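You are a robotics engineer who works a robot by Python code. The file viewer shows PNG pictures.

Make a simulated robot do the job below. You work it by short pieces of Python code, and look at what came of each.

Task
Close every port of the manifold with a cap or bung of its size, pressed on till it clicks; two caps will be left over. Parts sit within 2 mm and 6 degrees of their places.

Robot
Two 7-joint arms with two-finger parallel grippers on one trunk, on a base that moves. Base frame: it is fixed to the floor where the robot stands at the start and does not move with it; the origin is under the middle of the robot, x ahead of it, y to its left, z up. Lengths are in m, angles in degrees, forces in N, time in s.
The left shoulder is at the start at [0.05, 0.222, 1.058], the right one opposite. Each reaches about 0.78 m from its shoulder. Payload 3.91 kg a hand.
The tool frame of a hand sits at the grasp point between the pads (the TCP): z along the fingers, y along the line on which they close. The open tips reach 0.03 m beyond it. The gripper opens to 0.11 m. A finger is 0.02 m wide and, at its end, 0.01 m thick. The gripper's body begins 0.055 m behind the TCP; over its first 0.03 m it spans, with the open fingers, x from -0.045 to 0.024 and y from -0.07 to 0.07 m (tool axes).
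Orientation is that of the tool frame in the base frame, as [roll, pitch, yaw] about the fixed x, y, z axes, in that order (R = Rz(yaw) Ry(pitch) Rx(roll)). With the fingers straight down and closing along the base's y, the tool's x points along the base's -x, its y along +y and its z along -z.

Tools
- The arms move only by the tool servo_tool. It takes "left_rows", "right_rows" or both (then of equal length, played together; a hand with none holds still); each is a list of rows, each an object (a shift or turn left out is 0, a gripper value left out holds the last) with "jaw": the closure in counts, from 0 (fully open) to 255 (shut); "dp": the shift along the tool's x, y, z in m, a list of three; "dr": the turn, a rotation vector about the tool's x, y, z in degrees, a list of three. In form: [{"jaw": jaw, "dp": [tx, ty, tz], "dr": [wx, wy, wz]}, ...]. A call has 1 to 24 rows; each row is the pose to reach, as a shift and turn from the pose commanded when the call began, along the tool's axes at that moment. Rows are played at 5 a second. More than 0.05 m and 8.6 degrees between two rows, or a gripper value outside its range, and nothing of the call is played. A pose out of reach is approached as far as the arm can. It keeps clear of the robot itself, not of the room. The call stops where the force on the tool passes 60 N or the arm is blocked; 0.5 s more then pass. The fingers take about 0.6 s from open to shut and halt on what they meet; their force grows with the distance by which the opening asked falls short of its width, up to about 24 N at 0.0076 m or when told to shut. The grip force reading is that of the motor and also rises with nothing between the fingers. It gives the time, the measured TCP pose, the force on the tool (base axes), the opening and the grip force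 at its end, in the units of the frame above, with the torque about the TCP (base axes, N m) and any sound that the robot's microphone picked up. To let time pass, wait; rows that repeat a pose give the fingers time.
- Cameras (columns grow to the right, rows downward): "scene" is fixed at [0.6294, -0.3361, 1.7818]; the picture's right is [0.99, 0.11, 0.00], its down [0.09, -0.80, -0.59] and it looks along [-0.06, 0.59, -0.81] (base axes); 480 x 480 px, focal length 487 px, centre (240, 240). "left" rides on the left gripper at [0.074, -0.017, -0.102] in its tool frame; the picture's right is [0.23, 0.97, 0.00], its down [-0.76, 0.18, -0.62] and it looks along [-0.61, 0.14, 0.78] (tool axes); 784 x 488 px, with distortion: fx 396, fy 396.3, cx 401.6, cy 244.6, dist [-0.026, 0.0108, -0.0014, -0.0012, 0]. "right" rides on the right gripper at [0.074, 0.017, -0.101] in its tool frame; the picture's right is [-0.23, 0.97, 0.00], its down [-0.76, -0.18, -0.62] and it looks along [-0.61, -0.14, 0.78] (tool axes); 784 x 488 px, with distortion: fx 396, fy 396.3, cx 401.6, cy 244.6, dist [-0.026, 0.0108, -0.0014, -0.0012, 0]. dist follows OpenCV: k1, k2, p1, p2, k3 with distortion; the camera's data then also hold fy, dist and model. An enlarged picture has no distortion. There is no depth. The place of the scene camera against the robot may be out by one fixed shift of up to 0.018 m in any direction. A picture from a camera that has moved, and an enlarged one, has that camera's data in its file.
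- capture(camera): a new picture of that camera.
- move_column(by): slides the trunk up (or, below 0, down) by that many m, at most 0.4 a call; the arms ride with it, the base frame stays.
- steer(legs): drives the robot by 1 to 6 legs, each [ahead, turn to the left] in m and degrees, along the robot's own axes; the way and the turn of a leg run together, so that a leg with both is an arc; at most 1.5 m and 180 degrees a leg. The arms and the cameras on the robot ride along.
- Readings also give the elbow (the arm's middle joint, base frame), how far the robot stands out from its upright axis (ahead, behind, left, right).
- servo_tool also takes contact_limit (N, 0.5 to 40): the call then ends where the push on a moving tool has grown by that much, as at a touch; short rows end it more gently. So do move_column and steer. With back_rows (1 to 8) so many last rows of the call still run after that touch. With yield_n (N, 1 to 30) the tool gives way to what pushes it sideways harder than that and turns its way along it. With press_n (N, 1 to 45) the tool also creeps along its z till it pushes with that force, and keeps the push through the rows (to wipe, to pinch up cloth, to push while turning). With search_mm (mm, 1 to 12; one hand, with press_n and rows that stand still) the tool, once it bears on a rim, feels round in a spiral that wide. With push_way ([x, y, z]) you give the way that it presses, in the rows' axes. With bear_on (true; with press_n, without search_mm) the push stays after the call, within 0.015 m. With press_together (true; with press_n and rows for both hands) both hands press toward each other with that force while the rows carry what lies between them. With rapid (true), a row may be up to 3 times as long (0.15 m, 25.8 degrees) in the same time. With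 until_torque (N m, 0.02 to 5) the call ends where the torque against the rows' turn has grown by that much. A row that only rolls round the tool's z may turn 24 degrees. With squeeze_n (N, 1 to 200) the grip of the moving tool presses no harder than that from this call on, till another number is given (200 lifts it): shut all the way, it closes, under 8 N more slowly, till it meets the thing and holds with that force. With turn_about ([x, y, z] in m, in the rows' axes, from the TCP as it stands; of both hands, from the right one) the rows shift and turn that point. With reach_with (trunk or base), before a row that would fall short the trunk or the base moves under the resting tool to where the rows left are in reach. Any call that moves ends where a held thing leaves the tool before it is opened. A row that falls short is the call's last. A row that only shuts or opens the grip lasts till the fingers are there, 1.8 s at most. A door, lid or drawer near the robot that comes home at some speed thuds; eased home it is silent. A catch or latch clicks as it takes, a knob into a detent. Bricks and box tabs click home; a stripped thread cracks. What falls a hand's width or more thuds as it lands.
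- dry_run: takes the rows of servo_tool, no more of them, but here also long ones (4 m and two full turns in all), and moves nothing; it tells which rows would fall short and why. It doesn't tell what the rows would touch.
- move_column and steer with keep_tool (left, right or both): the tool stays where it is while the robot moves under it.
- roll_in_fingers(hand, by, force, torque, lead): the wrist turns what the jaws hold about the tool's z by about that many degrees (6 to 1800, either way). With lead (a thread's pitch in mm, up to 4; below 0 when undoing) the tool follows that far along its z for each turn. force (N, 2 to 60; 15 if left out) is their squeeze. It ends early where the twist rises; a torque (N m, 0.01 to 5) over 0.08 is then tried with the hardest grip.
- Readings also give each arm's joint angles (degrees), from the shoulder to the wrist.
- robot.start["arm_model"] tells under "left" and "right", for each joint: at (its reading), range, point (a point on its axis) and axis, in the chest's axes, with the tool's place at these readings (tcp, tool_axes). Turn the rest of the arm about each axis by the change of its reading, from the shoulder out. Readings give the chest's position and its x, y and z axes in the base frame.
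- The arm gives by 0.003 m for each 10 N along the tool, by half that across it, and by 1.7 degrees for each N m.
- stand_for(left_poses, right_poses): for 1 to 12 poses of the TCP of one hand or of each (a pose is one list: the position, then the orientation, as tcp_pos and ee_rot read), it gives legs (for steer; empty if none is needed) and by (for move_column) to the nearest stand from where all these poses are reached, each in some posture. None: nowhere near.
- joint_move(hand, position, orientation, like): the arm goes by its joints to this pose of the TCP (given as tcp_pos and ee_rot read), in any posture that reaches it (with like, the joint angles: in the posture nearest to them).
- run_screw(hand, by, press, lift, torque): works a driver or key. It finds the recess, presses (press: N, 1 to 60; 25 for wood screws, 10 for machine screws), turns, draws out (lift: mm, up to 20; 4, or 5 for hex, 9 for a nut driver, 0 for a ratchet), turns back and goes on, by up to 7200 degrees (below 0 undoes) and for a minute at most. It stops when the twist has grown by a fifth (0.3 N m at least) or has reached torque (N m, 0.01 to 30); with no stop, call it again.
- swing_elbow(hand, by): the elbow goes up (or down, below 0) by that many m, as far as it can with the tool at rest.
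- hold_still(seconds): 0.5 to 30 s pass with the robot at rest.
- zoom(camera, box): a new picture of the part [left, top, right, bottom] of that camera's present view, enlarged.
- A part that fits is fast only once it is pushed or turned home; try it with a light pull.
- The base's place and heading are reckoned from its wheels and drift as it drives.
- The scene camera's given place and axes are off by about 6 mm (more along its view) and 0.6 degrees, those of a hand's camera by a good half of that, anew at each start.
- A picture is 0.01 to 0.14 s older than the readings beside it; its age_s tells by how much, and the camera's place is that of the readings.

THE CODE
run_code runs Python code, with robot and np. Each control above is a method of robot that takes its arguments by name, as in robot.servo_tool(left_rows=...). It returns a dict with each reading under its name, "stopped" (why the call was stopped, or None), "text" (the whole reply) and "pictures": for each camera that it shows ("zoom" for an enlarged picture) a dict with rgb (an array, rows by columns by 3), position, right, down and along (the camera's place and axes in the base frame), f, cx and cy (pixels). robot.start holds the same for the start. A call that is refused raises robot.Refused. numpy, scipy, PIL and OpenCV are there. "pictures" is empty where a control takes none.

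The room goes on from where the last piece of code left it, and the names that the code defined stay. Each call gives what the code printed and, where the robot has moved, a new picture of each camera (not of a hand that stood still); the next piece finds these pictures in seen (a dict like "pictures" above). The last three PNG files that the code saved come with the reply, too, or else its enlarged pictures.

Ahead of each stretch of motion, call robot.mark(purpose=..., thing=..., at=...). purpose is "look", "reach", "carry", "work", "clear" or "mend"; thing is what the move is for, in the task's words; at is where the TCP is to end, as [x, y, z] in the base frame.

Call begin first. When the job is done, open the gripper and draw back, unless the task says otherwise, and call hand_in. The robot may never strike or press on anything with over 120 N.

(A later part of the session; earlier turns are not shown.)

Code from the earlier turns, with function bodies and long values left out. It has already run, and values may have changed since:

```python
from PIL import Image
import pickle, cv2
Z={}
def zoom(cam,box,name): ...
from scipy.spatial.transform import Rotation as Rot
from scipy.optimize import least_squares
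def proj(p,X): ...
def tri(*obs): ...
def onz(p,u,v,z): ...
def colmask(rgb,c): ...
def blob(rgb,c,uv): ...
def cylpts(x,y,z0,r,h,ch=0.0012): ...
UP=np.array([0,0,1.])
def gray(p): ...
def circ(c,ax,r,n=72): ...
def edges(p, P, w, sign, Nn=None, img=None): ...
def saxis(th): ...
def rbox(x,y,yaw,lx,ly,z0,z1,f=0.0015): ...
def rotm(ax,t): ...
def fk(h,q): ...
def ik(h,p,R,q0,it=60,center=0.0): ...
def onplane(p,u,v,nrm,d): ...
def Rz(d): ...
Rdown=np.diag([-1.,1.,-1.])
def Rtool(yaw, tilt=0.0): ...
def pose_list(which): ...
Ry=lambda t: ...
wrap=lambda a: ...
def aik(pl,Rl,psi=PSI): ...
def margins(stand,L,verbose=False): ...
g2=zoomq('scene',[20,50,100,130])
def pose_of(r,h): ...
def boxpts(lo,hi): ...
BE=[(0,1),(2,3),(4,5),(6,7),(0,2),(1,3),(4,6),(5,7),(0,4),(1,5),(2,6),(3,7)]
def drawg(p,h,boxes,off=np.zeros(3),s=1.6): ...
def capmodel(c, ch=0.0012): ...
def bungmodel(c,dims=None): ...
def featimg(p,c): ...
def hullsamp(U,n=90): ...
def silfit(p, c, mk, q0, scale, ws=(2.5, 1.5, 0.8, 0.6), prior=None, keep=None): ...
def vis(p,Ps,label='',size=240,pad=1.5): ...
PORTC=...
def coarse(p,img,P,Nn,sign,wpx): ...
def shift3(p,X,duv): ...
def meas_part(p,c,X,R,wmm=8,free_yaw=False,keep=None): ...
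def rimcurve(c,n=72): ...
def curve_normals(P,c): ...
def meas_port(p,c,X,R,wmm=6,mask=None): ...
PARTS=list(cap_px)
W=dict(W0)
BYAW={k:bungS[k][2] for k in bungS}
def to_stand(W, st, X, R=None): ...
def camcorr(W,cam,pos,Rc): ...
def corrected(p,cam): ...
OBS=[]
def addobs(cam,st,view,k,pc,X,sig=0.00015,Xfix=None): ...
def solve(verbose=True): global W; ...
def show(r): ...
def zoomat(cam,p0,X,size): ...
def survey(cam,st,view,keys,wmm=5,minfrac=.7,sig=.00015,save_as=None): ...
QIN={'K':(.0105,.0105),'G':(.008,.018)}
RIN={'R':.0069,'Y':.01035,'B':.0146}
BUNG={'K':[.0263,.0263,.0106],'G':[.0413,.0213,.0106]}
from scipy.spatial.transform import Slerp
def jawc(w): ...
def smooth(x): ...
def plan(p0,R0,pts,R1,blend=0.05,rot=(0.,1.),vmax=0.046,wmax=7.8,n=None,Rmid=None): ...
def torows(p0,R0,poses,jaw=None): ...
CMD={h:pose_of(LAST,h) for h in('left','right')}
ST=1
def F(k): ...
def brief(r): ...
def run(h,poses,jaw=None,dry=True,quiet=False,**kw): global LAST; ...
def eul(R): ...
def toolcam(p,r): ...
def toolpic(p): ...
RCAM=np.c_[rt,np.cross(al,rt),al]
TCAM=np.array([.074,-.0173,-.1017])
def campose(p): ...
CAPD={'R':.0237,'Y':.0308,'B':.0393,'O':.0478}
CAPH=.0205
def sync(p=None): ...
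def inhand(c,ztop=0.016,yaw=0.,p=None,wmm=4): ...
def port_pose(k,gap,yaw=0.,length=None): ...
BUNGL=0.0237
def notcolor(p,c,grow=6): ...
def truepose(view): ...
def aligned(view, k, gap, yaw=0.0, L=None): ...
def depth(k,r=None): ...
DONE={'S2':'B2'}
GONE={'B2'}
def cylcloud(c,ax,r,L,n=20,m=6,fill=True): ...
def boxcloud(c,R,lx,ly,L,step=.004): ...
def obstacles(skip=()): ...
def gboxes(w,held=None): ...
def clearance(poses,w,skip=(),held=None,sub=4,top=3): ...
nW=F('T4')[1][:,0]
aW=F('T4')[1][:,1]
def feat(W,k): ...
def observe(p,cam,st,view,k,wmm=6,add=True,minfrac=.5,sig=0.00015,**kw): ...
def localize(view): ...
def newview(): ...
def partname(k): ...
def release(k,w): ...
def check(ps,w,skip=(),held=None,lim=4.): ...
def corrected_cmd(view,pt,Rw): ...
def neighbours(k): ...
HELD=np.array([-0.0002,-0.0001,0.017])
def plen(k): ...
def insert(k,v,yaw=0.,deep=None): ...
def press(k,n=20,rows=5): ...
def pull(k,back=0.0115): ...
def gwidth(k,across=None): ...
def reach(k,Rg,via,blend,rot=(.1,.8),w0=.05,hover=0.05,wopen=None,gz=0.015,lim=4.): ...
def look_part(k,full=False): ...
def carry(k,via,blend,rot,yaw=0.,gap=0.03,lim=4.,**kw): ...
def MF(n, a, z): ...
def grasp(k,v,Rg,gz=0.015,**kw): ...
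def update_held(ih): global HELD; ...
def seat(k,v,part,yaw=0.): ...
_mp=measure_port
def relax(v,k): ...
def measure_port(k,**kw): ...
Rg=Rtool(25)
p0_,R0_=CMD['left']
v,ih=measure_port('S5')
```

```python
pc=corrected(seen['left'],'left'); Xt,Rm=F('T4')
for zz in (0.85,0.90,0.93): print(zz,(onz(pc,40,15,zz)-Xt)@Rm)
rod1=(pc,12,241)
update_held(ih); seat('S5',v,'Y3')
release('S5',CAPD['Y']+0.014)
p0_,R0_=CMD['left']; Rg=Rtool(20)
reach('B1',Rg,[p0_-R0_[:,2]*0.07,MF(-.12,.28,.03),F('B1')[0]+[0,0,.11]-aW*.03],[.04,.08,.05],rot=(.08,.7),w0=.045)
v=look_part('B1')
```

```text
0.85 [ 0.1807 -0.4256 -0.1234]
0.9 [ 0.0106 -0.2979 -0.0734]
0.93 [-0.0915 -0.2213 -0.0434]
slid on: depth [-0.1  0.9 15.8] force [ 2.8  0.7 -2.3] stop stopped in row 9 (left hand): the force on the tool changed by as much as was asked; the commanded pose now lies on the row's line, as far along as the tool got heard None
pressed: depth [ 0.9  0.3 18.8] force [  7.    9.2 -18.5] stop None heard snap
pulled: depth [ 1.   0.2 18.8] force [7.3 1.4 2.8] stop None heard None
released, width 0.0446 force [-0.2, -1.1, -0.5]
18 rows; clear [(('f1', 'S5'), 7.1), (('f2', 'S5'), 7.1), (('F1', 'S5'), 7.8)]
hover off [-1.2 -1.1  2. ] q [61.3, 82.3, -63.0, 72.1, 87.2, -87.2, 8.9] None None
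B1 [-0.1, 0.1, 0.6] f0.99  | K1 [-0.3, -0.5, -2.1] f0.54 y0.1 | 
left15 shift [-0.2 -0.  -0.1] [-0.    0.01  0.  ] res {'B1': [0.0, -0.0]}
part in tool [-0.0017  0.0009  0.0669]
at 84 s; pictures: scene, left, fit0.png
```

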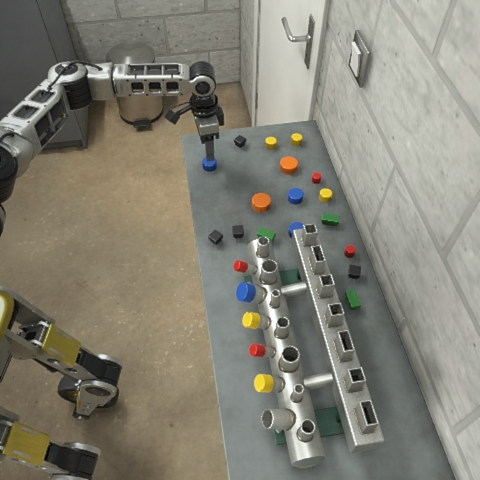

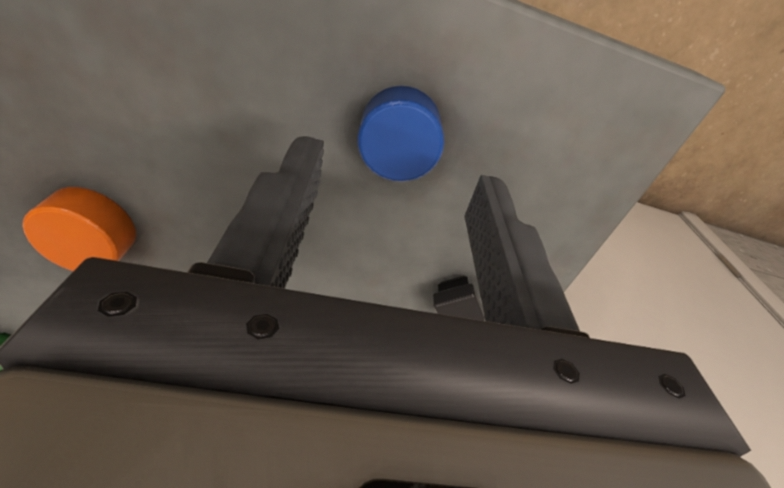

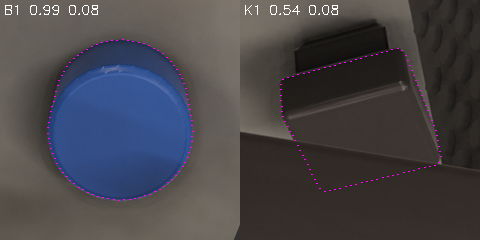

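```python
ih=grasp('B1',v,Rg)
p0_,R0_=CMD['left']
carry('S6',[p0_+[0,0,.115],MF(-.13,.22,.03),port_pose('S6',0.058)[0]],[.07,.1,.025],(.12,.85),lim=10,gap=.036)
v,ih=measure_port('S6')
```

```text
descent [(('F1', 'bench'), 23.5), (('F2', 'bench'), 23.5), (('F1', 'K1'), 73.1)]
grip: off [-2.4 -0.1  0.4] width 0.0387 grip 24.2 force [-0.8, 0.5, -0.6] None None
held [-0.0023  0.0002  0.015 ] [-0.0023  0.0002  0.015 ] f0.83 yaw 0.00
20 rows; clear [(('F1', 'bench'), 23.5), (('F2', 'bench'), 23.5), (('part', 'S6'), 32.5)]
carried: q [74.3, -13.6, -87.0, 68.8, 17.6, -96.6, 93.9] width 0.0387 None None
cS4 [-0.6, -0.7, 0.2] f0.97  | cS5 [-0.1, -0.7, 0.9] f0.97  | 
held [-0.0023  0.0002  0.0151] [-0.0023  0.0001  0.015 ] f0.80 yaw 0.00
S6 direct [0.  0.2 0.1] f0.43
left16 shift [-0.9 -0.4  0.1] [0.07 0.02 0.01] res {'cS4': [0.08, 0.4], 'cS5': [0.04, 0.4], 'S6': [-0.03, -0.19]}
port in tool [-0.002  -0.0002  0.0693] [-0.0004  0.001  -1.    ]
left16 shift [-0.6 -0.   0.4] [0.03 0.   0.02] res {'cS4': [0.12, 0.16], 'cS5': [-0.02, 0.09], 'S6': [-0.21, -0.59]}
port in tool [-0.0015 -0.0005  0.0692]
at 91 s; pictures: scene, left, fit.png
```

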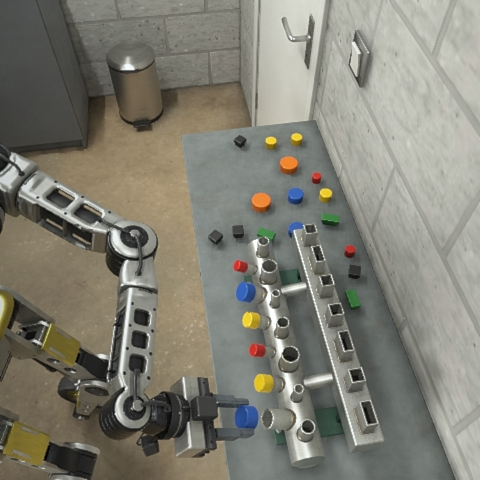

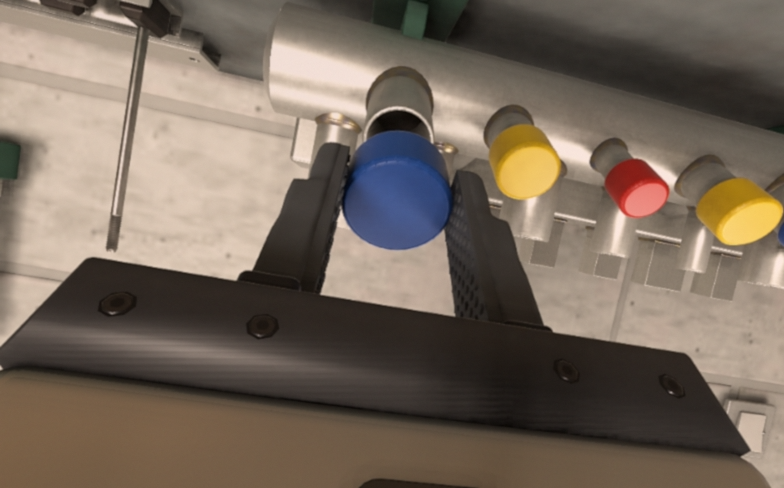

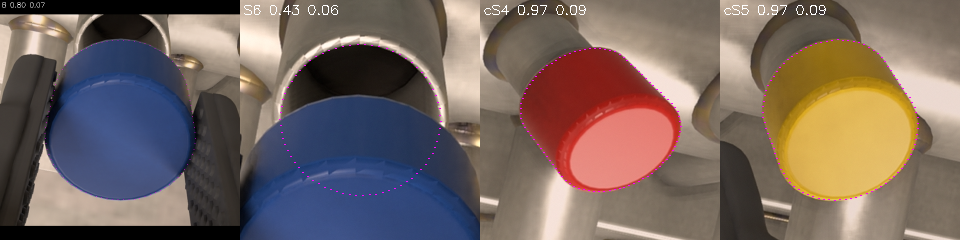

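```python
pc=corrected(seen['left'],'left'); Xr,e=tri(rod1,(pc,112,250)); print('rod tip',(Xr-Xt)@Rm,e)
for o in OBS:
    if o['view']==v and o['k']=='S6': o['sig']=.00025
localize(v)
update_held(ih); seat('S6',v,'B1')
release('S6',CAPD['B']+0.014)
# wall plane from features seen in two views
zoom('left',[690,370,784,470],'sw')
def grip_R(k,yaw,tilt): return Rtool(yaw,tilt)
print({k:round(BYAW[k],1) for k in BYAW})
for k,yaws,gz,wo in [('G3',[BYAW['G3']+90,BYAW['G3']-90],.021,.055),('K4',[BYAW['K4'],BYAW['K4']+90,BYAW['K4']-90,BYAW['K4']+180],.021,.04),('R3',[-30,-15,0,15],.015,.04),('G1',[BYAW['G1']],.021,.036),('G2',[BYAW['G2'],BYAW['G2']+90],.021,.036),('B4',[-15,0,15,30],.015,.055),('K3',[BYAW['K3']],.021,.04),('K2',[BYAW['K2'],BYAW['K2']-90],.021,.04),('Y5',[15.7],.015,.046),('R2',[15.7],.015,.04)]:
    for yw in yaws:
        for tilt in ((0,-4,-8) if k in('G3','K4') and abs(yw)<30 else (0,8) if k in('G3','K4') and abs(yw)<200 and abs(wrap(yw))>150 else (0,)):
            tl=tilt if abs(wrap(yw))<150 else -tilt
            R=Rtool(yw,tl); g=F(k)[0]-R[:,2]*gz
            print(k,round(yw,1),tl,clearance([(g+[0,0,.16],R),(g,R)],wo,skip=[k],sub=20))
```

```text
rod tip [ 0.0672 -0.3409  0.0665] [0.0003, 0.0003]
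left16 shift [-0.8 -0.3  0.2] [0.05 0.01 0.01] res {'cS4': [0.1, 0.28], 'cS5': [0.03, 0.25], 'S6': [-0.09, -0.37]}
slid on: depth [-0.1  0.3 16.5] force [-1.6  2.2 -3.3] stop None heard None
pressed: depth [-0.5 -0.4 18.6] force [ -2.5   9.3 -20.2] stop None heard snap
pulled: depth [-0.5 -0.4 18.5] force [-2.3 -0.4  2.8] stop None heard None
released, width 0.0533 force [-0.3, 0.3, 0.1]
{'K1': np.float64(54.8), 'K2': np.float64(56.5), 'K3': np.float64(11.8), 'K4': np.float64(-6.8), 'G1': np.float64(-4.8), 'G2': np.float64(-17.4), 'G3': np.float64(-71.4)}
G3 18.6 0 [(('cam', 'Q3'), 0.0), (('brk', 'Q3'), 9.0), (('F1', 'K4'), 19.1)]
G3 18.6 -4 [(('cam', 'Q3'), 0.0), (('wrist', 'wall'), 11.3), (('brk', 'Q3'), 15.5)]
G3 18.6 -8 [(('wrist', 'wall'), -6.4), (('cam', 'Q3'), 4.7), (('F1', 'K4'), 17.9)]
G3 -161.4 0 [(('cam', 'wall'), -14.6), (('brk', 'wall'), 11.3), (('box', 'beam'), 14.3)]
G3 -161.4 -8 [(('cam', 'wall'), 2.1), (('box', 'beam'), 3.2), (('box', 'Q3'), 8.2)]
K4 -6.8 0 [(('cam', 'Q2'), 1.9), (('wrist', 'wall'), 3.8), (('box', 'wall'), 8.0)]
K4 -6.8 -4 [(('wrist', 'wall'), -12.9), (('box', 'wall'), 0.5), (('cam', 'Q2'), 2.1)]
K4 -6.8 -8 [(('wrist', 'wall'), -29.3), (('box', 'wall'), -6.8), (('flange', 'wall'), -5.3)]
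K4 83.2 0 [(('body', 'wall'), -8.9), (('wrist', 'wall'), 3.8), (('flange', 'wall'), 13.7)]
K4 -96.8 0 [(('body', 'wall'), -8.9), (('wrist', 'wall'), 3.8), (('flange', 'wall'), 13.7)]
K4 173.2 0 [(('cam', 'wall'), -46.8), (('brk', 'wall'), -17.4), (('wrist', 'wall'), 3.8)]
K4 173.2 -8 [(('cam', 'wall'), -31.3), (('brk', 'wall'), -0.2), (('F2', 'R3'), 15.5)]
R3 -30 0 [(('body', 'wall'), -12.7), (('wrist', 'wall'), -5.0), (('box', 'wall'), 4.1)]
R3 -15 0 [(('wrist', 'wall'), -5.0), (('body', 'wall'), -4.3), (('box', 'wall'), 0.1)]
R3 0 0 [(('wrist', 'wall'), -5.0), (('box', 'wall'), -0.7), (('cam', 'Q1'), 0.5)]
R3 15 0 [(('wrist', 'wall'), -5.0), (('box', 'wall'), 1.8), (('flange', 'wall'), 5.0)]
G1 -4.8 0 [(('wrist', 'wall'), 16.3), (('box', 'wall'), 20.5), (('body', 'wall'), 24.8)]
G2 -17.4 0 [(('F2', 'pipe'), 10.8), (('f2', 'pipe'), 16.0), (('body', 'pipe'), 18.4)]
G2 72.6 0 [(('body', 'beam'), 6.5), (('cam', 'T1'), 14.7), (('F1', 'K3'), 20.5)]
B4 -15 0 [(('body', 'beam'), 0.0), (('F2', 'beam'), 7.3), (('f2', 'beam'), 12.3)]
B4 0 0 [(('body', 'beam'), 0.0), (('F2', 'beam'), 5.9), (('f2', 'beam'), 11.0)]
B4 15 0 [(('body', 'beam'), 0.0), (('F2', 'beam'), 6.9), (('f2', 'beam'), 11.9)]
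B4 30 0 [(('body', 'beam'), 0.0), (('F2', 'beam'), 5.6), (('f2', 'beam'), 11.0)]
K3 11.8 0 [(('body', 'pipe'), 21.8), (('F2', 'K2'), 27.0), (('f2', 'K2'), 27.3)]
K2 56.5 0 [(('f2', 'K3'), 18.7), (('F2', 'K3'), 19.0), (('F1', 'bench'), 32.5)]
K2 -33.5 0 [(('F1', 'K3'), 12.2), (('f1', 'K3'), 13.4), (('F1', 'bench'), 32.5)]
Y5 15.7 0 [(('wrist', 'wall'), 4.6), (('box', 'wall'), 11.5), (('F1', 'R2'), 13.6)]
R2 15.7 0 [(('wrist', 'wall'), 12.2), (('F2', 'Y5'), 13.1), (('f2', 'Y5'), 17.8)]
at 96 s; pictures: scene, left, sw.png
```

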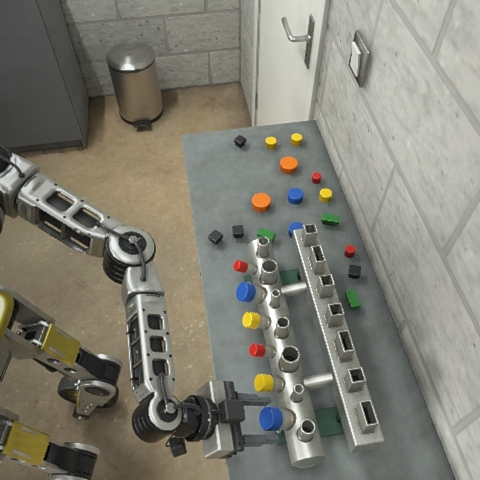

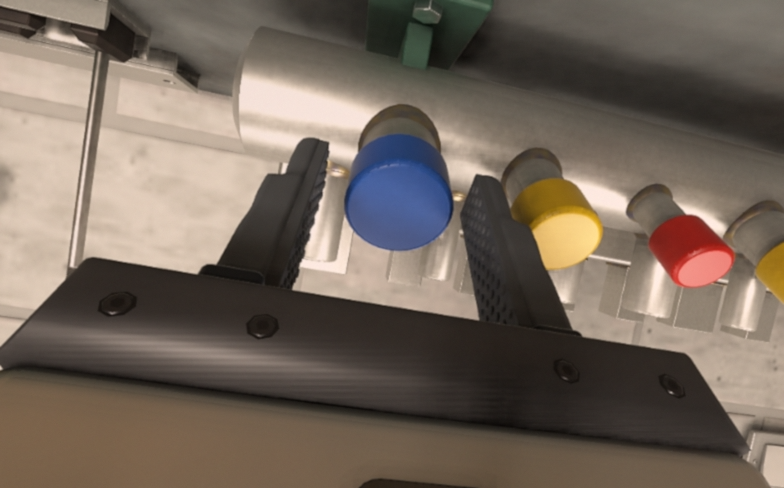

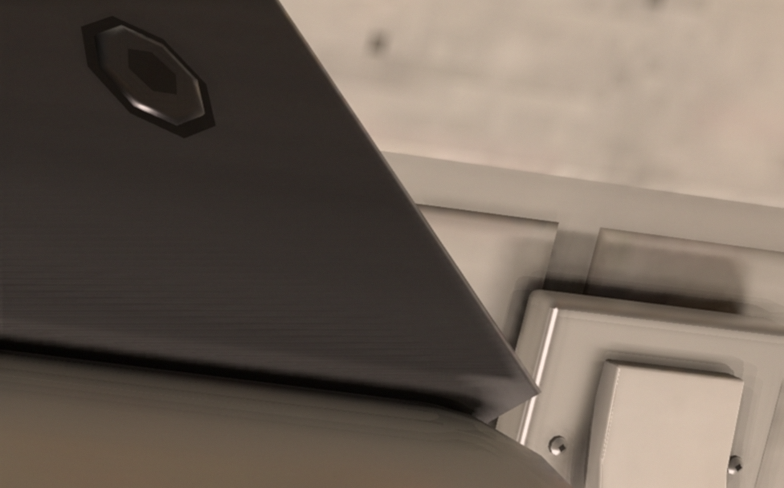

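```python
zoom('scene',[318,20,398,100],'sw2'); zoom('scene',[280,100,480,300],'wall2'); zoom('left',[520,180,784,400],'wall3');
```

```text
at 96 s; pictures: sw2.png, wall2.png, wall3.png
```

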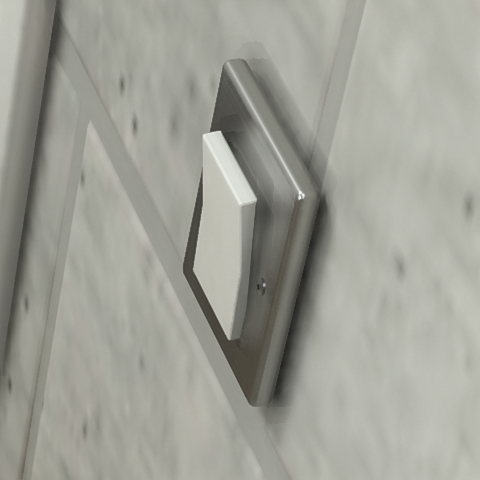

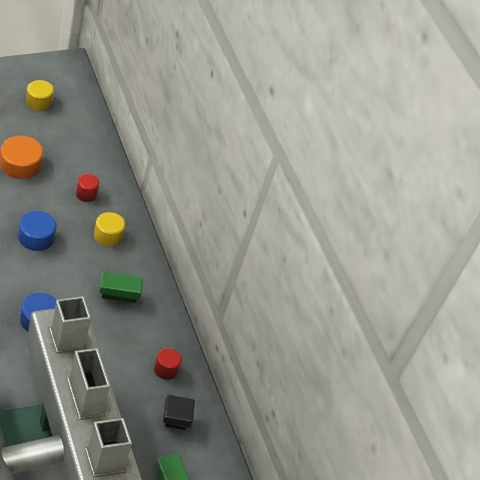

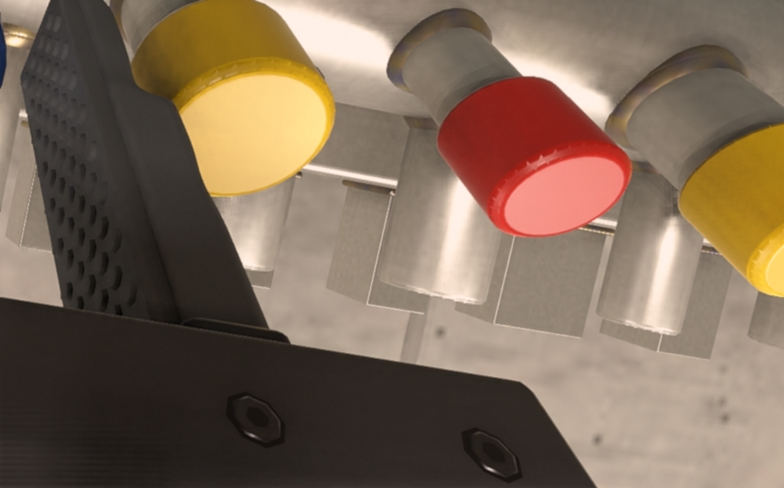

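```python
Xt,Rm=F('T4'); Xt0,Rm0=feat(W,'T4')
a=corrected(Z['sw2'],'scene'); b=corrected(Z['sw'],'left')
for nm,u1,u2 in [('screw',(262,286),(558,445)),('rocker',(234,340),(606,364)),('frame',(255,405),(540,295))]:
    Xr,e=tri((a,*u1),(b,*u2)); print(nm,(Xr-Xt0)@Rm0,e)
    if nm=='screw': Xs_=Xr
for uv in [(320,200),(301,197),(272,403),(243,60)]:
    print(uv,(onplane(a,*uv,Rm0[:,1],Xs_@Rm0[:,1]-0.011)-Xt0)@Rm0)
w2=corrected(Z['wall2'],'scene')
for uv in [(85,48),(160,240),(254,479)]: print('edge',(onz(w2,*uv,W['capz']-CAPH)-Xt0)@Rm0)
# beam: weld foot of Q4 lies straight under the rim
se=corrected(Z['s_e'],'scene'); q4=feat(W,'Q4')[0]
Xw=onplane(se,166,253,Rm0[:,1],q4@Rm0[:,1]-.0125); print('Q4 foot',(Xw-Xt0)@Rm0)
sd=corrected(Z['s_d'],'scene')
for uv in [(81,89),(137,83)]: print('beam end',(onz(sd,*uv,Xw[2])-Xt0)@Rm0)
sf=corrected(Z['s_f'],'scene'); print('beam far edge',(onz(sf,415,479,Xw[2])-Xt0)@Rm0,(onz(sf,240,479,Xw[2])-Xt0)@Rm0)
zoom('scene',[115,340,265,480],'wr')
# overlay on the left gripper at the start
t,R=campose(robot.start['pictures']['left']); pg=corrected(Z['gl'],'scene'); im=cv2.resize(np.asarray(pg['rgb']).astype(np.uint8),(1200,1200),interpolation=cv2.INTER_CUBIC); im=np.clip(255*(im/255.)**.7,0,255).astype(np.uint8)
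for nm,(lo,hi) in gboxes(.11).items():
    U=proj(pg,boxpts(lo,hi)@R.T+t)*2.5
    for i,j in BE: cv2.line(im,tuple(U[i].round().astype(int).tolist()),tuple(U[j].round().astype(int).tolist()),(255,0,0),1)
for r_,z_ in ((.042,-.1),(.042,-.125),(.052,-.19)):
    cv2.polylines(im,[(proj(pg,circ(t+R[:,2]*z_,R[:,2],r_))*2.5).round().astype(np.int32)],True,(0,255,0),1)
Image.fromarray(im[:,:900]).save('ov.png')
```

```text
screw [0.2513 0.444  0.2183] [0.0005, 0.0005]
rocker [0.2492 0.4511 0.1915] [0.001, 0.001]
frame [0.2549 0.4323 0.1765] [0.0019, 0.0019]
(320, 200) [0.2594 0.433  0.2579]
(301, 197) [0.2523 0.433  0.2598]
(272, 403) [0.2596 0.433  0.1772]
(243, 60) [0.2217 0.433  0.3117]
edge [ 0.2583  0.6897 -0.1229]
edge [ 0.2584  0.3727 -0.1229]
edge [ 0.2591  0.0763 -0.1229]
Q4 foot [ 0.0868 -0.0124 -0.0241]
beam end [ 0.0756  0.2279 -0.0241]
beam end [ 0.0966  0.2272 -0.0241]
beam far edge [ 0.1243 -0.2273 -0.0241] [ 0.0764 -0.2194 -0.0241]
at 96 s; pictures: wr.png, ov.png
```

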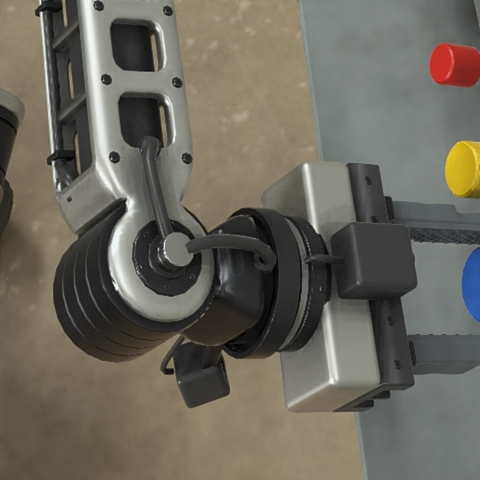

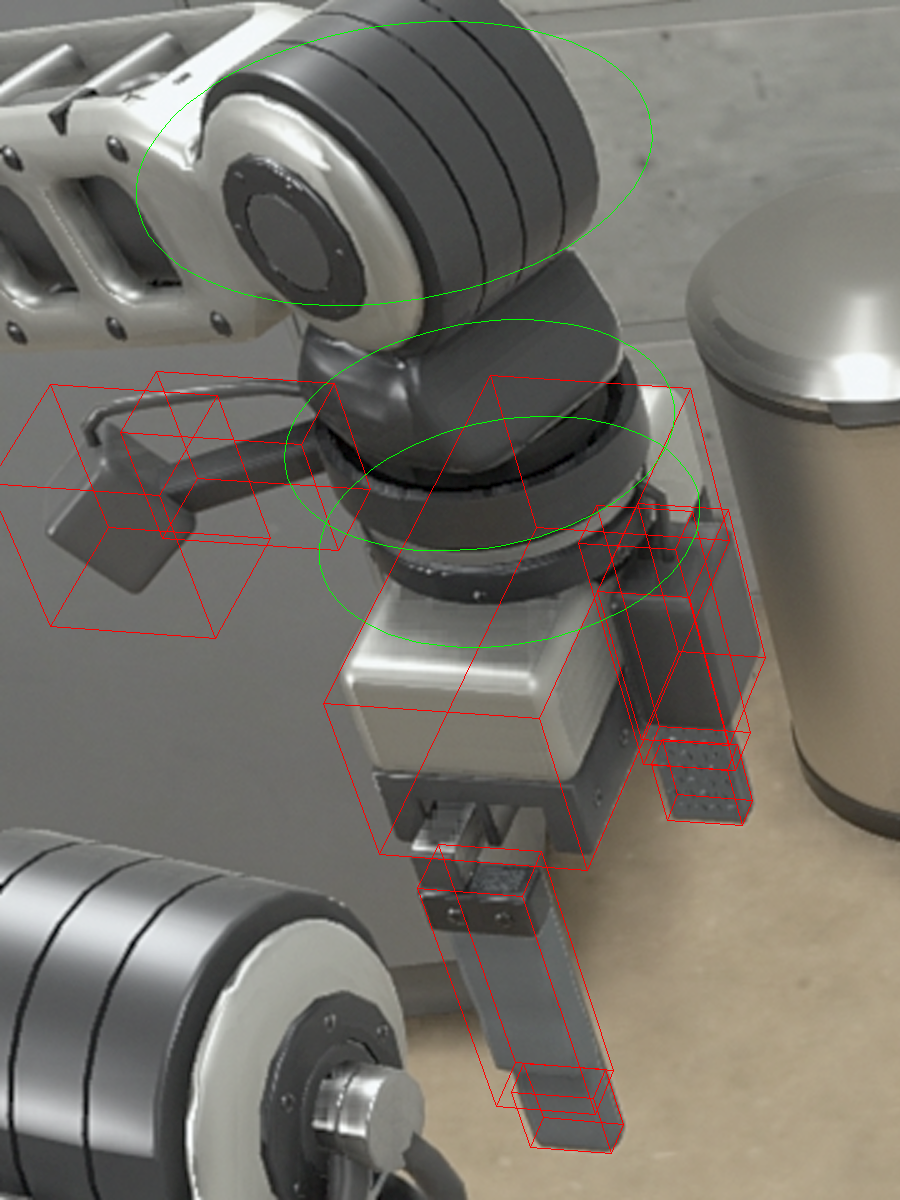

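```python
pt=toolpic(seen['left'])
for uv in [(90,258),(682,349),(0,366),(750,450)]:
    print(uv,onz(pt,*uv,-0.055),onplane(pt,*uv,np.array([1.,0,0]),0.023))
# camera housing
t,R=campose(robot.start['pictures']['left']); pg=corrected(g2,'scene')
pts=np.array([(822,350),(932,424),(1003,340),(898,220),(823,290),(1000,328)],float); pts[:,0]-=768; pts/=1.6
cpos,cR=camcorr(W,'left',TCAM,RCAM)
def camcube(q): return boxpts((-q[0],-q[1],-q[2]),(q[0],q[1],q[3]))@cR.T+cpos
dirs=np.array([[np.cos(a),np.sin(a)] for a in np.radians([0,40,90,125,180,222,270])])
s=least_squares(lambda q:np.r_[((proj(pg,camcube(q)@R.T+t)+q[4:6])@dirs.T).max(0)-(pts@dirs.T).max(0),q[4:6]/2,(q[0]-q[1])*1000],[.012,.012,.02,0,0,0]); print(s.x,s.fun.round(1)); print(camcube(s.x))
CAMQ=s.x[:4]
```

```text
(90, 258) [ 0.0227 -0.0543 -0.055 ] [ 0.023  -0.0541 -0.0553]
(682, 349) [ 0.0243  0.0523 -0.055 ] [ 0.023   0.054  -0.0538]
(0, 366) [-0.0143 -0.0806 -0.055 ] [ 0.023  -0.0528 -0.0749]
(750, 450) [-0.0097  0.0993 -0.055 ] [ 0.023   0.0545 -0.0734]
[ 0.0104  0.0094  0.0227 -0.0007  0.4806 -0.7405] [-0.8  1.5 -1.5  0.3  1.6 -1.8  0.7  0.2 -0.4  1. ]
[[ 0.0924 -0.0299 -0.1137]
 [ 0.0789 -0.0269 -0.0966]
 [ 0.0781 -0.0265 -0.1255]
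 [ 0.0647 -0.0235 -0.1084]
 [ 0.0971 -0.0097 -0.1136]
 [ 0.0837 -0.0067 -0.0964]
 [ 0.0828 -0.0063 -0.1253]
 [ 0.0694 -0.0033 -0.1082]]
at 96 s; pictures: none, as the robot has not moved
```

```python
WALLOFF=0.2595; HROT=Rdown.copy()
def obstacles(skip=()):
    O={}
    for k,c in PORTC.items():
        if k in skip: continue
        X,R=F(k); ax=R[:,2]
        if c in RIN:
            O[k]=cylcloud(X,ax,RIN[c]+.002,.045)
            if k in DONE: O[k]=np.vstack([O[k],cylcloud(X+ax*.0025,ax,CAPD[c]/2,.021)])
        else:
            O[k]=boxcloud(X,R,2*QIN[c][0]+.004,2*QIN[c][1]+.004,.045,.003)
            if k in DONE: O[k]=np.vstack([O[k],boxcloud(X+ax*.011,R,2*QIN[c][0]+.0055,2*QIN[c][1]+.0055,.011,.003)])
    X,R=F('T4'); O['pipe']=cylcloud(X-UP*.0727+R[:,1]*.235,R[:,1],.031,.47,30,80)
    O['beam']=boxcloud(MF(.1,0,-.0241),R,.05,.458,.05,.004)
    O['switch']=boxcloud(MF(.251,.476,.26),R,.017,.088,.085,.006)
    O['rod']=cylcloud(MF(.067,-.341,.067),UP,.005,.19,6,20)
    for k in PARTS:
        if k in GONE or k in skip: continue
        X,R=F(k); O[k]=boxcloud(X,R,*BUNG[k[0]][:2],.024) if k[0] in 'KG' else cylcloud(X,UP,CAPD[k[0]]/2,.021,m=3)
    return O
def gparts(w,held=None):
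    h=w/2; I=np.eye(3); z=np.zeros(3)
    B={'f1':((-.01,h,.012),(.01,h+.01,.03)),'f2':((-.01,-h-.01,.012),(.01,-h,.03)),'F1':((-.012,h,-.055),(.012,h+.015,.012)),'F2':((-.012,-h-.015,-.055),(.012,-h,.012)),
     'body':((-.0235,-.055,-.097),(.0235,.055,-.055)),'box':((-.045,-.015,-.097),(-.023,.015,-.056)),'brk':((.03,-.022,-.132),(.07,-.004,-.11))}
    G={k:(z,I,np.array(lo),np.array(hi)) for k,(lo,hi) in B.items()}
    G['cam']=(cpos,cR,np.array([-.0125,-.0125,-.025]),np.array([.0125,.0125,.001]))
    if held:
        a,b=(CAPD[held]/2,)*2 if held in CAPD else (BUNG[held][0]/2,BUNG[held][1]/2)
        G['part']=(HELD,HROT,np.array([-a,-b,-(CAPH if held in CAPD else BUNGL)]),np.array([a,b,0]))
    return G
_OC={}
def clearance(poses,w,skip=(),held=None,sub=4,top=3):
    key=(tuple(skip),len(DONE),len(GONE),ST,W['mx'])
    if key not in _OC:
        O=obstacles(skip); _OC.clear(); _OC[key]=(np.concatenate([[k]*len(v) for k,v in O.items()]),np.vstack(list(O.values())))
    names0,Pts0=_OC[key]; best={}
    nW=F('T4')[1][:,0]; wall=F('T4')[0]@nW+WALLOFF; ztab=W['capz']-CAPH; edge=F('T4')[0]@nW-0.14
    ws=w if hasattr(w,'__len__') else [w]*len(poses); fine=[(poses[0][0],poses[0][1],ws[0])]
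    for (pa,Ra),(pb,Rb),wa,wb in zip(poses[:-1],poses[1:],ws[:-1],ws[1:]):
        S=Slerp([0,1],Rot.from_matrix([Ra,Rb]))
        fine+=[(pa+(pb-pa)*t,S(t).as_matrix(),max(wa,wb)) for t in np.linspace(0,1,sub+1)[1:]]
    def put(key,d):
        if d<best.get(key,9): best[key]=d
    for p,R,ww in fine:
        Lc=(Pts0-p)@R; m=(np.abs(Lc[:,:2]).max(1)<.14)&(Lc[:,2]<.1); m[0]=True; Lc=Lc[m]; names=names0[m]
        for nm,(o,Rb,lo,hi) in gparts(ww,held).items():
            Lb=(Lc-o)@Rb; d=np.linalg.norm(np.maximum(np.maximum(lo-Lb,Lb-hi),0),axis=1); i=d.argmin(); put((nm,str(names[i])),d[i])
            C=(boxpts(lo,hi)@Rb.T+o)@R.T+p; put((nm,'wall'),wall-(C@nW).max())
            on=C@nW>edge
            if on.any() and nm!='part': put((nm,'bench'),C[on,2].min()-ztab)
        for nm,r,z0,z1 in (('flange',.039,-.15,-.095),('wrist',.053,-.225,-.155)):
            d=np.hypot(np.maximum(np.hypot(Lc[:,0],Lc[:,1])-r,0),np.maximum(np.maximum(z0-Lc[:,2],Lc[:,2]-z1),0)); i=d.argmin(); put((nm,str(names[i])),d[i])
            C=np.vstack([circ(p+R[:,2]*z,R[:,2],r,24) for z in (z0,z1)]); put((nm,'wall'),wall-(C@nW).max())
    return [(k,round(float(v)*1000,1)) for k,v in sorted(best.items(),key=lambda kv:kv[1]) if not(k[1]=='bench' and k[0] in('f1','f2') and v>0.002)][:top]
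def Rtool(yaw,tilt=0.,roll=0.):
    return Rz(yaw)@Rot.from_euler('y',-tilt,degrees=True).as_matrix()@Rot.from_euler('x',roll,degrees=True).as_matrix()@Rdown
def search(k,yaws,tilts,gz,wo,rolls=(0,),dxs=(0,),up=.10,n=4):
    out=[]
    for yw in yaws:
        for tl in tilts:
            for ro in rolls:
                for dx in dxs:
                    R=Rtool(yw,tl,ro); g=F(k)[0]-R@np.array([dx,0,gz])
                    c=clearance([(g+[0,0,up],R),(g,R)],wo,skip=[k],sub=6); out.append((c[0][1],round(float(yw),1),tl,ro,dx,c))
    out.sort(key=lambda o:-o[0]); print(k); print(*out[:n],sep='\n')
search('R3',[-25,-15,-5,5,15],[0,4,8,12,16],.016,.038,dxs=(0,-.003),n=6)
search('K4',[BYAW['K4']],[0,2,4,6,8],.0215,.04,dxs=(0,-.003,.003))
search('G3',[BYAW['G3']],[0],.0215,.035,rolls=(-6,-4,-2,0,2,4,6))
search('G3',[BYAW['G3']+90],[0,-2,-4],.022,.055,dxs=(0,.004))
search('G1',[BYAW['G1']],[0,3],.0215,.035)
search('B4',[-74,-55,-35,15.7],[0],.015,.055)
search('Y5',[0,15.7,30],[0,4,8],.015,.046,up=.05)
search('R2',[0,15.7,30],[0,4,8],.015,.04,up=.06)
search('Y2',[15.7,30],[0,4],.015,.046,up=.07,n=4)
```

```text
R3
(11.2, -5.0, 12, 0, 0, [(('F2', 'K4'), 11.2), (('cam', 'beam'), 11.4), (('box', 'wall'), 12.0)])
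(10.9, -15.0, 16, 0, -0.003, [(('F2', 'K4'), 10.9), (('cam', 'beam'), 11.1), (('f2', 'K4'), 14.9)])
(10.9, -5.0, 12, 0, -0.003, [(('cam', 'beam'), 10.9), (('F2', 'K4'), 11.2), (('cam', 'Q1'), 13.1)])
(10.7, -15.0, 12, 0, -0.003, [(('F2', 'K4'), 10.7), (('body', 'wall'), 11.8), (('cam', 'beam'), 13.6)])
(10.0, -15.0, 16, 0, 0, [(('cam', 'beam'), 10.0), (('F2', 'K4'), 10.8), (('body', 'wall'), 13.8)])
(9.6, -5.0, 8, 0, -0.003, [(('box', 'wall'), 9.6), (('cam', 'Q1'), 11.1), (('F2', 'K4'), 11.1)])
K4
(3.2, -6.8, 2, 0, 0.003, [(('wrist', 'wall'), 3.2), (('cam', 'Q1'), 3.9), (('box', 'wall'), 5.6)])
(3.0, -6.8, 0, 0, -0.003, [(('wrist', 'wall'), 3.0), (('cam', 'Q1'), 4.7), (('box', 'wall'), 8.6)])
(1.6, -6.8, 2, 0, 0, [(('cam', 'Q1'), 1.6), (('wrist', 'wall'), 6.0), (('box', 'wall'), 8.4)])
(0.3, -6.8, 0, 0, 0, [(('wrist', 'wall'), 0.3), (('box', 'wall'), 5.9), (('cam', 'Q1'), 7.0)])
G3
(7.1, -71.4, 0, -4, 0, [(('body', 'beam'), 7.1), (('wrist', 'wall'), 8.8), (('body', 'wall'), 14.5)])
(3.9, -71.4, 0, -2, 0, [(('body', 'beam'), 3.9), (('body', 'Q3'), 16.1), (('wrist', 'wall'), 17.3)])
(1.3, -71.4, 0, 0, 0, [(('body', 'beam'), 1.3), (('body', 'Q3'), 13.4), (('body', 'wall'), 22.6)])
(0.4, -71.4, 0, -6, 0, [(('wrist', 'wall'), 0.4), (('body', 'beam'), 10.3), (('body', 'wall'), 10.6)])
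G3
(0.7, 18.6, -4, 0, 0, [(('cam', 'Q3'), 0.7), (('wrist', 'wall'), 8.8), (('brk', 'Q3'), 18.4)])
(0.5, 18.6, -4, 0, 0.004, [(('cam', 'Q3'), 0.5), (('wrist', 'wall'), 4.8), (('F1', 'K4'), 17.3)])
(0.0, 18.6, 0, 0, 0, [(('cam', 'Q3'), 0.0), (('brk', 'Q3'), 12.0), (('F1', 'K4'), 19.6)])
(0.0, 18.6, 0, 0, 0.004, [(('cam', 'Q3'), 0.0), (('brk', 'Q3'), 12.3), (('F1', 'K4'), 18.2)])
G1
(21.5, -4.8, 3, 0, 0, [(('wrist', 'wall'), 21.5), (('box', 'wall'), 22.2), (('body', 'wall'), 28.3)])
(12.8, -4.8, 0, 0, 0, [(('wrist', 'wall'), 12.8), (('box', 'wall'), 18.4), (('body', 'wall'), 24.5)])
B4
(11.4, -74.0, 0, 0, 0, [(('F2', 'G2'), 11.4), (('box', 'beam'), 15.5), (('f2', 'G2'), 16.4)])
(10.6, -55.0, 0, 0, 0, [(('F2', 'G2'), 10.6), (('box', 'beam'), 13.3), (('f2', 'G2'), 15.7)])
(7.6, -35.0, 0, 0, 0, [(('body', 'beam'), 7.6), (('box', 'beam'), 16.4), (('F2', 'G2'), 17.0)])
(5.6, 15.7, 0, 0, 0, [(('body', 'beam'), 5.6), (('F2', 'beam'), 18.1), (('f2', 'beam'), 23.1)])
Y5
(13.7, 30.0, 8, 0, 0, [(('F1', 'R2'), 13.7), (('box', 'wall'), 16.7), (('f1', 'R2'), 18.1)])
(13.4, 15.7, 8, 0, 0, [(('F1', 'R2'), 13.4), (('f1', 'R2'), 18.3), (('box', 'wall'), 19.3)])
(13.0, 15.7, 4, 0, 0, [(('wrist', 'wall'), 13.0), (('F1', 'R2'), 13.5), (('box', 'wall'), 14.1)])
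(12.2, 0.0, 8, 0, 0, [(('F1', 'R2'), 12.2), (('box', 'wall'), 16.5), (('f1', 'R2'), 17.5)])
R2
(13.3, 15.7, 8, 0, 0, [(('F2', 'Y5'), 13.3), (('f2', 'Y5'), 17.8), (('wrist', 'switch'), 21.4)])
(12.8, 30.0, 8, 0, 0, [(('F2', 'Y5'), 12.8), (('f2', 'Y5'), 17.6), (('wrist', 'switch'), 20.5)])
(12.5, 0.0, 8, 0, 0, [(('F2', 'Y5'), 12.5), (('f2', 'Y5'), 15.9), (('wrist', 'switch'), 20.4)])
(6.7, 15.7, 4, 0, 0, [(('wrist', 'switch'), 6.7), (('F2', 'Y5'), 13.2), (('f2', 'Y5'), 17.8)])
Y2
(23.5, 15.7, 0, 0, 0, [(('F1', 'bench'), 23.5), (('F2', 'bench'), 23.5), (('wrist', 'wall'), 26.3)])
(23.5, 30.0, 0, 0, 0, [(('F1', 'bench'), 23.5), (('F2', 'bench'), 23.5), (('wrist', 'wall'), 26.3)])
(22.7, 15.7, 4, 0, 0, [(('F1', 'bench'), 22.7), (('F2', 'bench'), 22.7), (('wrist', 'wall'), 38.3)])
(22.7, 30.0, 4, 0, 0, [(('F1', 'bench'), 22.7), (('F2', 'bench'), 22.7), (('box', 'wall'), 36.8)])
at 96 s; pictures: none, as the robot has not moved
```

```python
y4=BYAW['K4']
search('K4',[y4,y4+2,y4+4],[2,3,4,5,6],.0215,.04,rolls=(0,2,4,-2,-4),n=8,up=.06)
search('K4',[y4+90],[10,15,20,25,30],.0215,.04,rolls=(0,2,-2),n=6,up=.06)
search('K4',[y4-90],[-10,-15,-20,-25,-30],.0215,.04,rolls=(0,2,-2),n=6,up=.06)
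search('G3',[BYAW['G3']],[0,10,20,-10,-20],.0215,.035,rolls=(-2,-3,-4),n=4)
search('G3',[BYAW['G3']+180],[0],.0215,.035,rolls=(2,3,4),n=2)
```

```text
K4
(3.2, -6.8, 2, 2, 0, [(('cam', 'Q2'), 3.2), (('wrist', 'wall'), 8.3), (('box', 'wall'), 9.4)])
(2.6, -6.8, 2, -2, 0, [(('cam', 'Q1'), 2.6), (('wrist', 'wall'), 3.6), (('box', 'wall'), 7.3)])
(2.6, -4.8, 2, 0, 0, [(('cam', 'Q1'), 2.6), (('wrist', 'wall'), 6.0), (('cam', 'Q2'), 7.9)])
(2.4, -2.8, 6, 0, 0, [(('cam', 'Q2'), 2.4), (('brk', 'Q2'), 12.8), (('box', 'wall'), 13.7)])
(2.2, -6.8, 3, 2, 0, [(('cam', 'Q1'), 2.2), (('cam', 'Q2'), 4.6), (('box', 'wall'), 10.7)])
(2.2, -2.8, 2, -4, 0, [(('wrist', 'wall'), 2.2), (('cam', 'Q1'), 2.4), (('box', 'wall'), 6.6)])
(2.1, -4.8, 2, -2, 0, [(('cam', 'Q1'), 2.1), (('wrist', 'wall'), 3.9), (('box', 'wall'), 7.4)])
(2.1, -2.8, 2, -2, 0, [(('cam', 'Q1'), 2.1), (('wrist', 'wall'), 4.1), (('box', 'wall'), 7.5)])
K4
(6.7, 83.2, 20, -2, 0, [(('body', 'wall'), 6.7), (('body', 'beam'), 7.7), (('F2', 'wall'), 18.3)])
(6.6, 83.2, 25, 0, 0, [(('body', 'wall'), 6.6), (('body', 'beam'), 7.1), (('F2', 'wall'), 18.2)])
(6.4, 83.2, 30, 2, 0, [(('body', 'wall'), 6.4), (('body', 'beam'), 6.7), (('F2', 'wall'), 18.2)])
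(4.4, 83.2, 25, -2, 0, [(('body', 'beam'), 4.4), (('body', 'wall'), 9.4), (('body', 'Q2'), 17.7)])
(3.9, 83.2, 15, -2, 0, [(('body', 'wall'), 3.9), (('body', 'beam'), 10.7), (('F2', 'wall'), 17.8)])
(3.9, 83.2, 20, 0, 0, [(('body', 'wall'), 3.9), (('body', 'beam'), 10.4), (('F2', 'wall'), 17.8)])
K4
(6.7, -96.8, -20, 2, 0, [(('body', 'wall'), 6.7), (('body', 'beam'), 7.7), (('F1', 'wall'), 18.3)])
(6.6, -96.8, -25, 0, 0, [(('body', 'wall'), 6.6), (('body', 'beam'), 7.1), (('F1', 'wall'), 18.2)])
(6.4, -96.8, -30, -2, 0, [(('body', 'wall'), 6.4), (('body', 'beam'), 6.7), (('F1', 'wall'), 18.2)])
(4.4, -96.8, -25, 2, 0, [(('body', 'beam'), 4.4), (('body', 'wall'), 9.4), (('body', 'Q2'), 17.7)])
(3.9, -96.8, -15, 2, 0, [(('body', 'wall'), 3.9), (('body', 'beam'), 10.7), (('F1', 'wall'), 17.8)])
(3.9, -96.8, -20, 0, 0, [(('body', 'wall'), 3.9), (('body', 'beam'), 10.4), (('F1', 'wall'), 17.8)])
G3
(7.1, -71.4, 0, -4, 0, [(('body', 'beam'), 7.1), (('wrist', 'wall'), 8.8), (('body', 'wall'), 14.5)])
(6.7, -71.4, -10, -4, 0, [(('wrist', 'wall'), 6.7), (('body', 'beam'), 7.7), (('body', 'wall'), 13.5)])
(6.1, -71.4, -10, -3, 0, [(('body', 'beam'), 6.1), (('wrist', 'wall'), 10.9), (('body', 'wall'), 15.5)])
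(6.1, -71.4, -20, -3, 0, [(('body', 'beam'), 6.1), (('wrist', 'wall'), 8.8), (('body', 'wall'), 14.6)])
G3
(7.1, 108.6, 0, 4, 0, [(('body', 'beam'), 7.1), (('wrist', 'wall'), 8.8), (('body', 'wall'), 14.5)])
(5.5, 108.6, 0, 3, 0, [(('body', 'beam'), 5.5), (('wrist', 'wall'), 13.0), (('body', 'wall'), 16.5)])
at 96 s; pictures: none, as the robot has not moved
```

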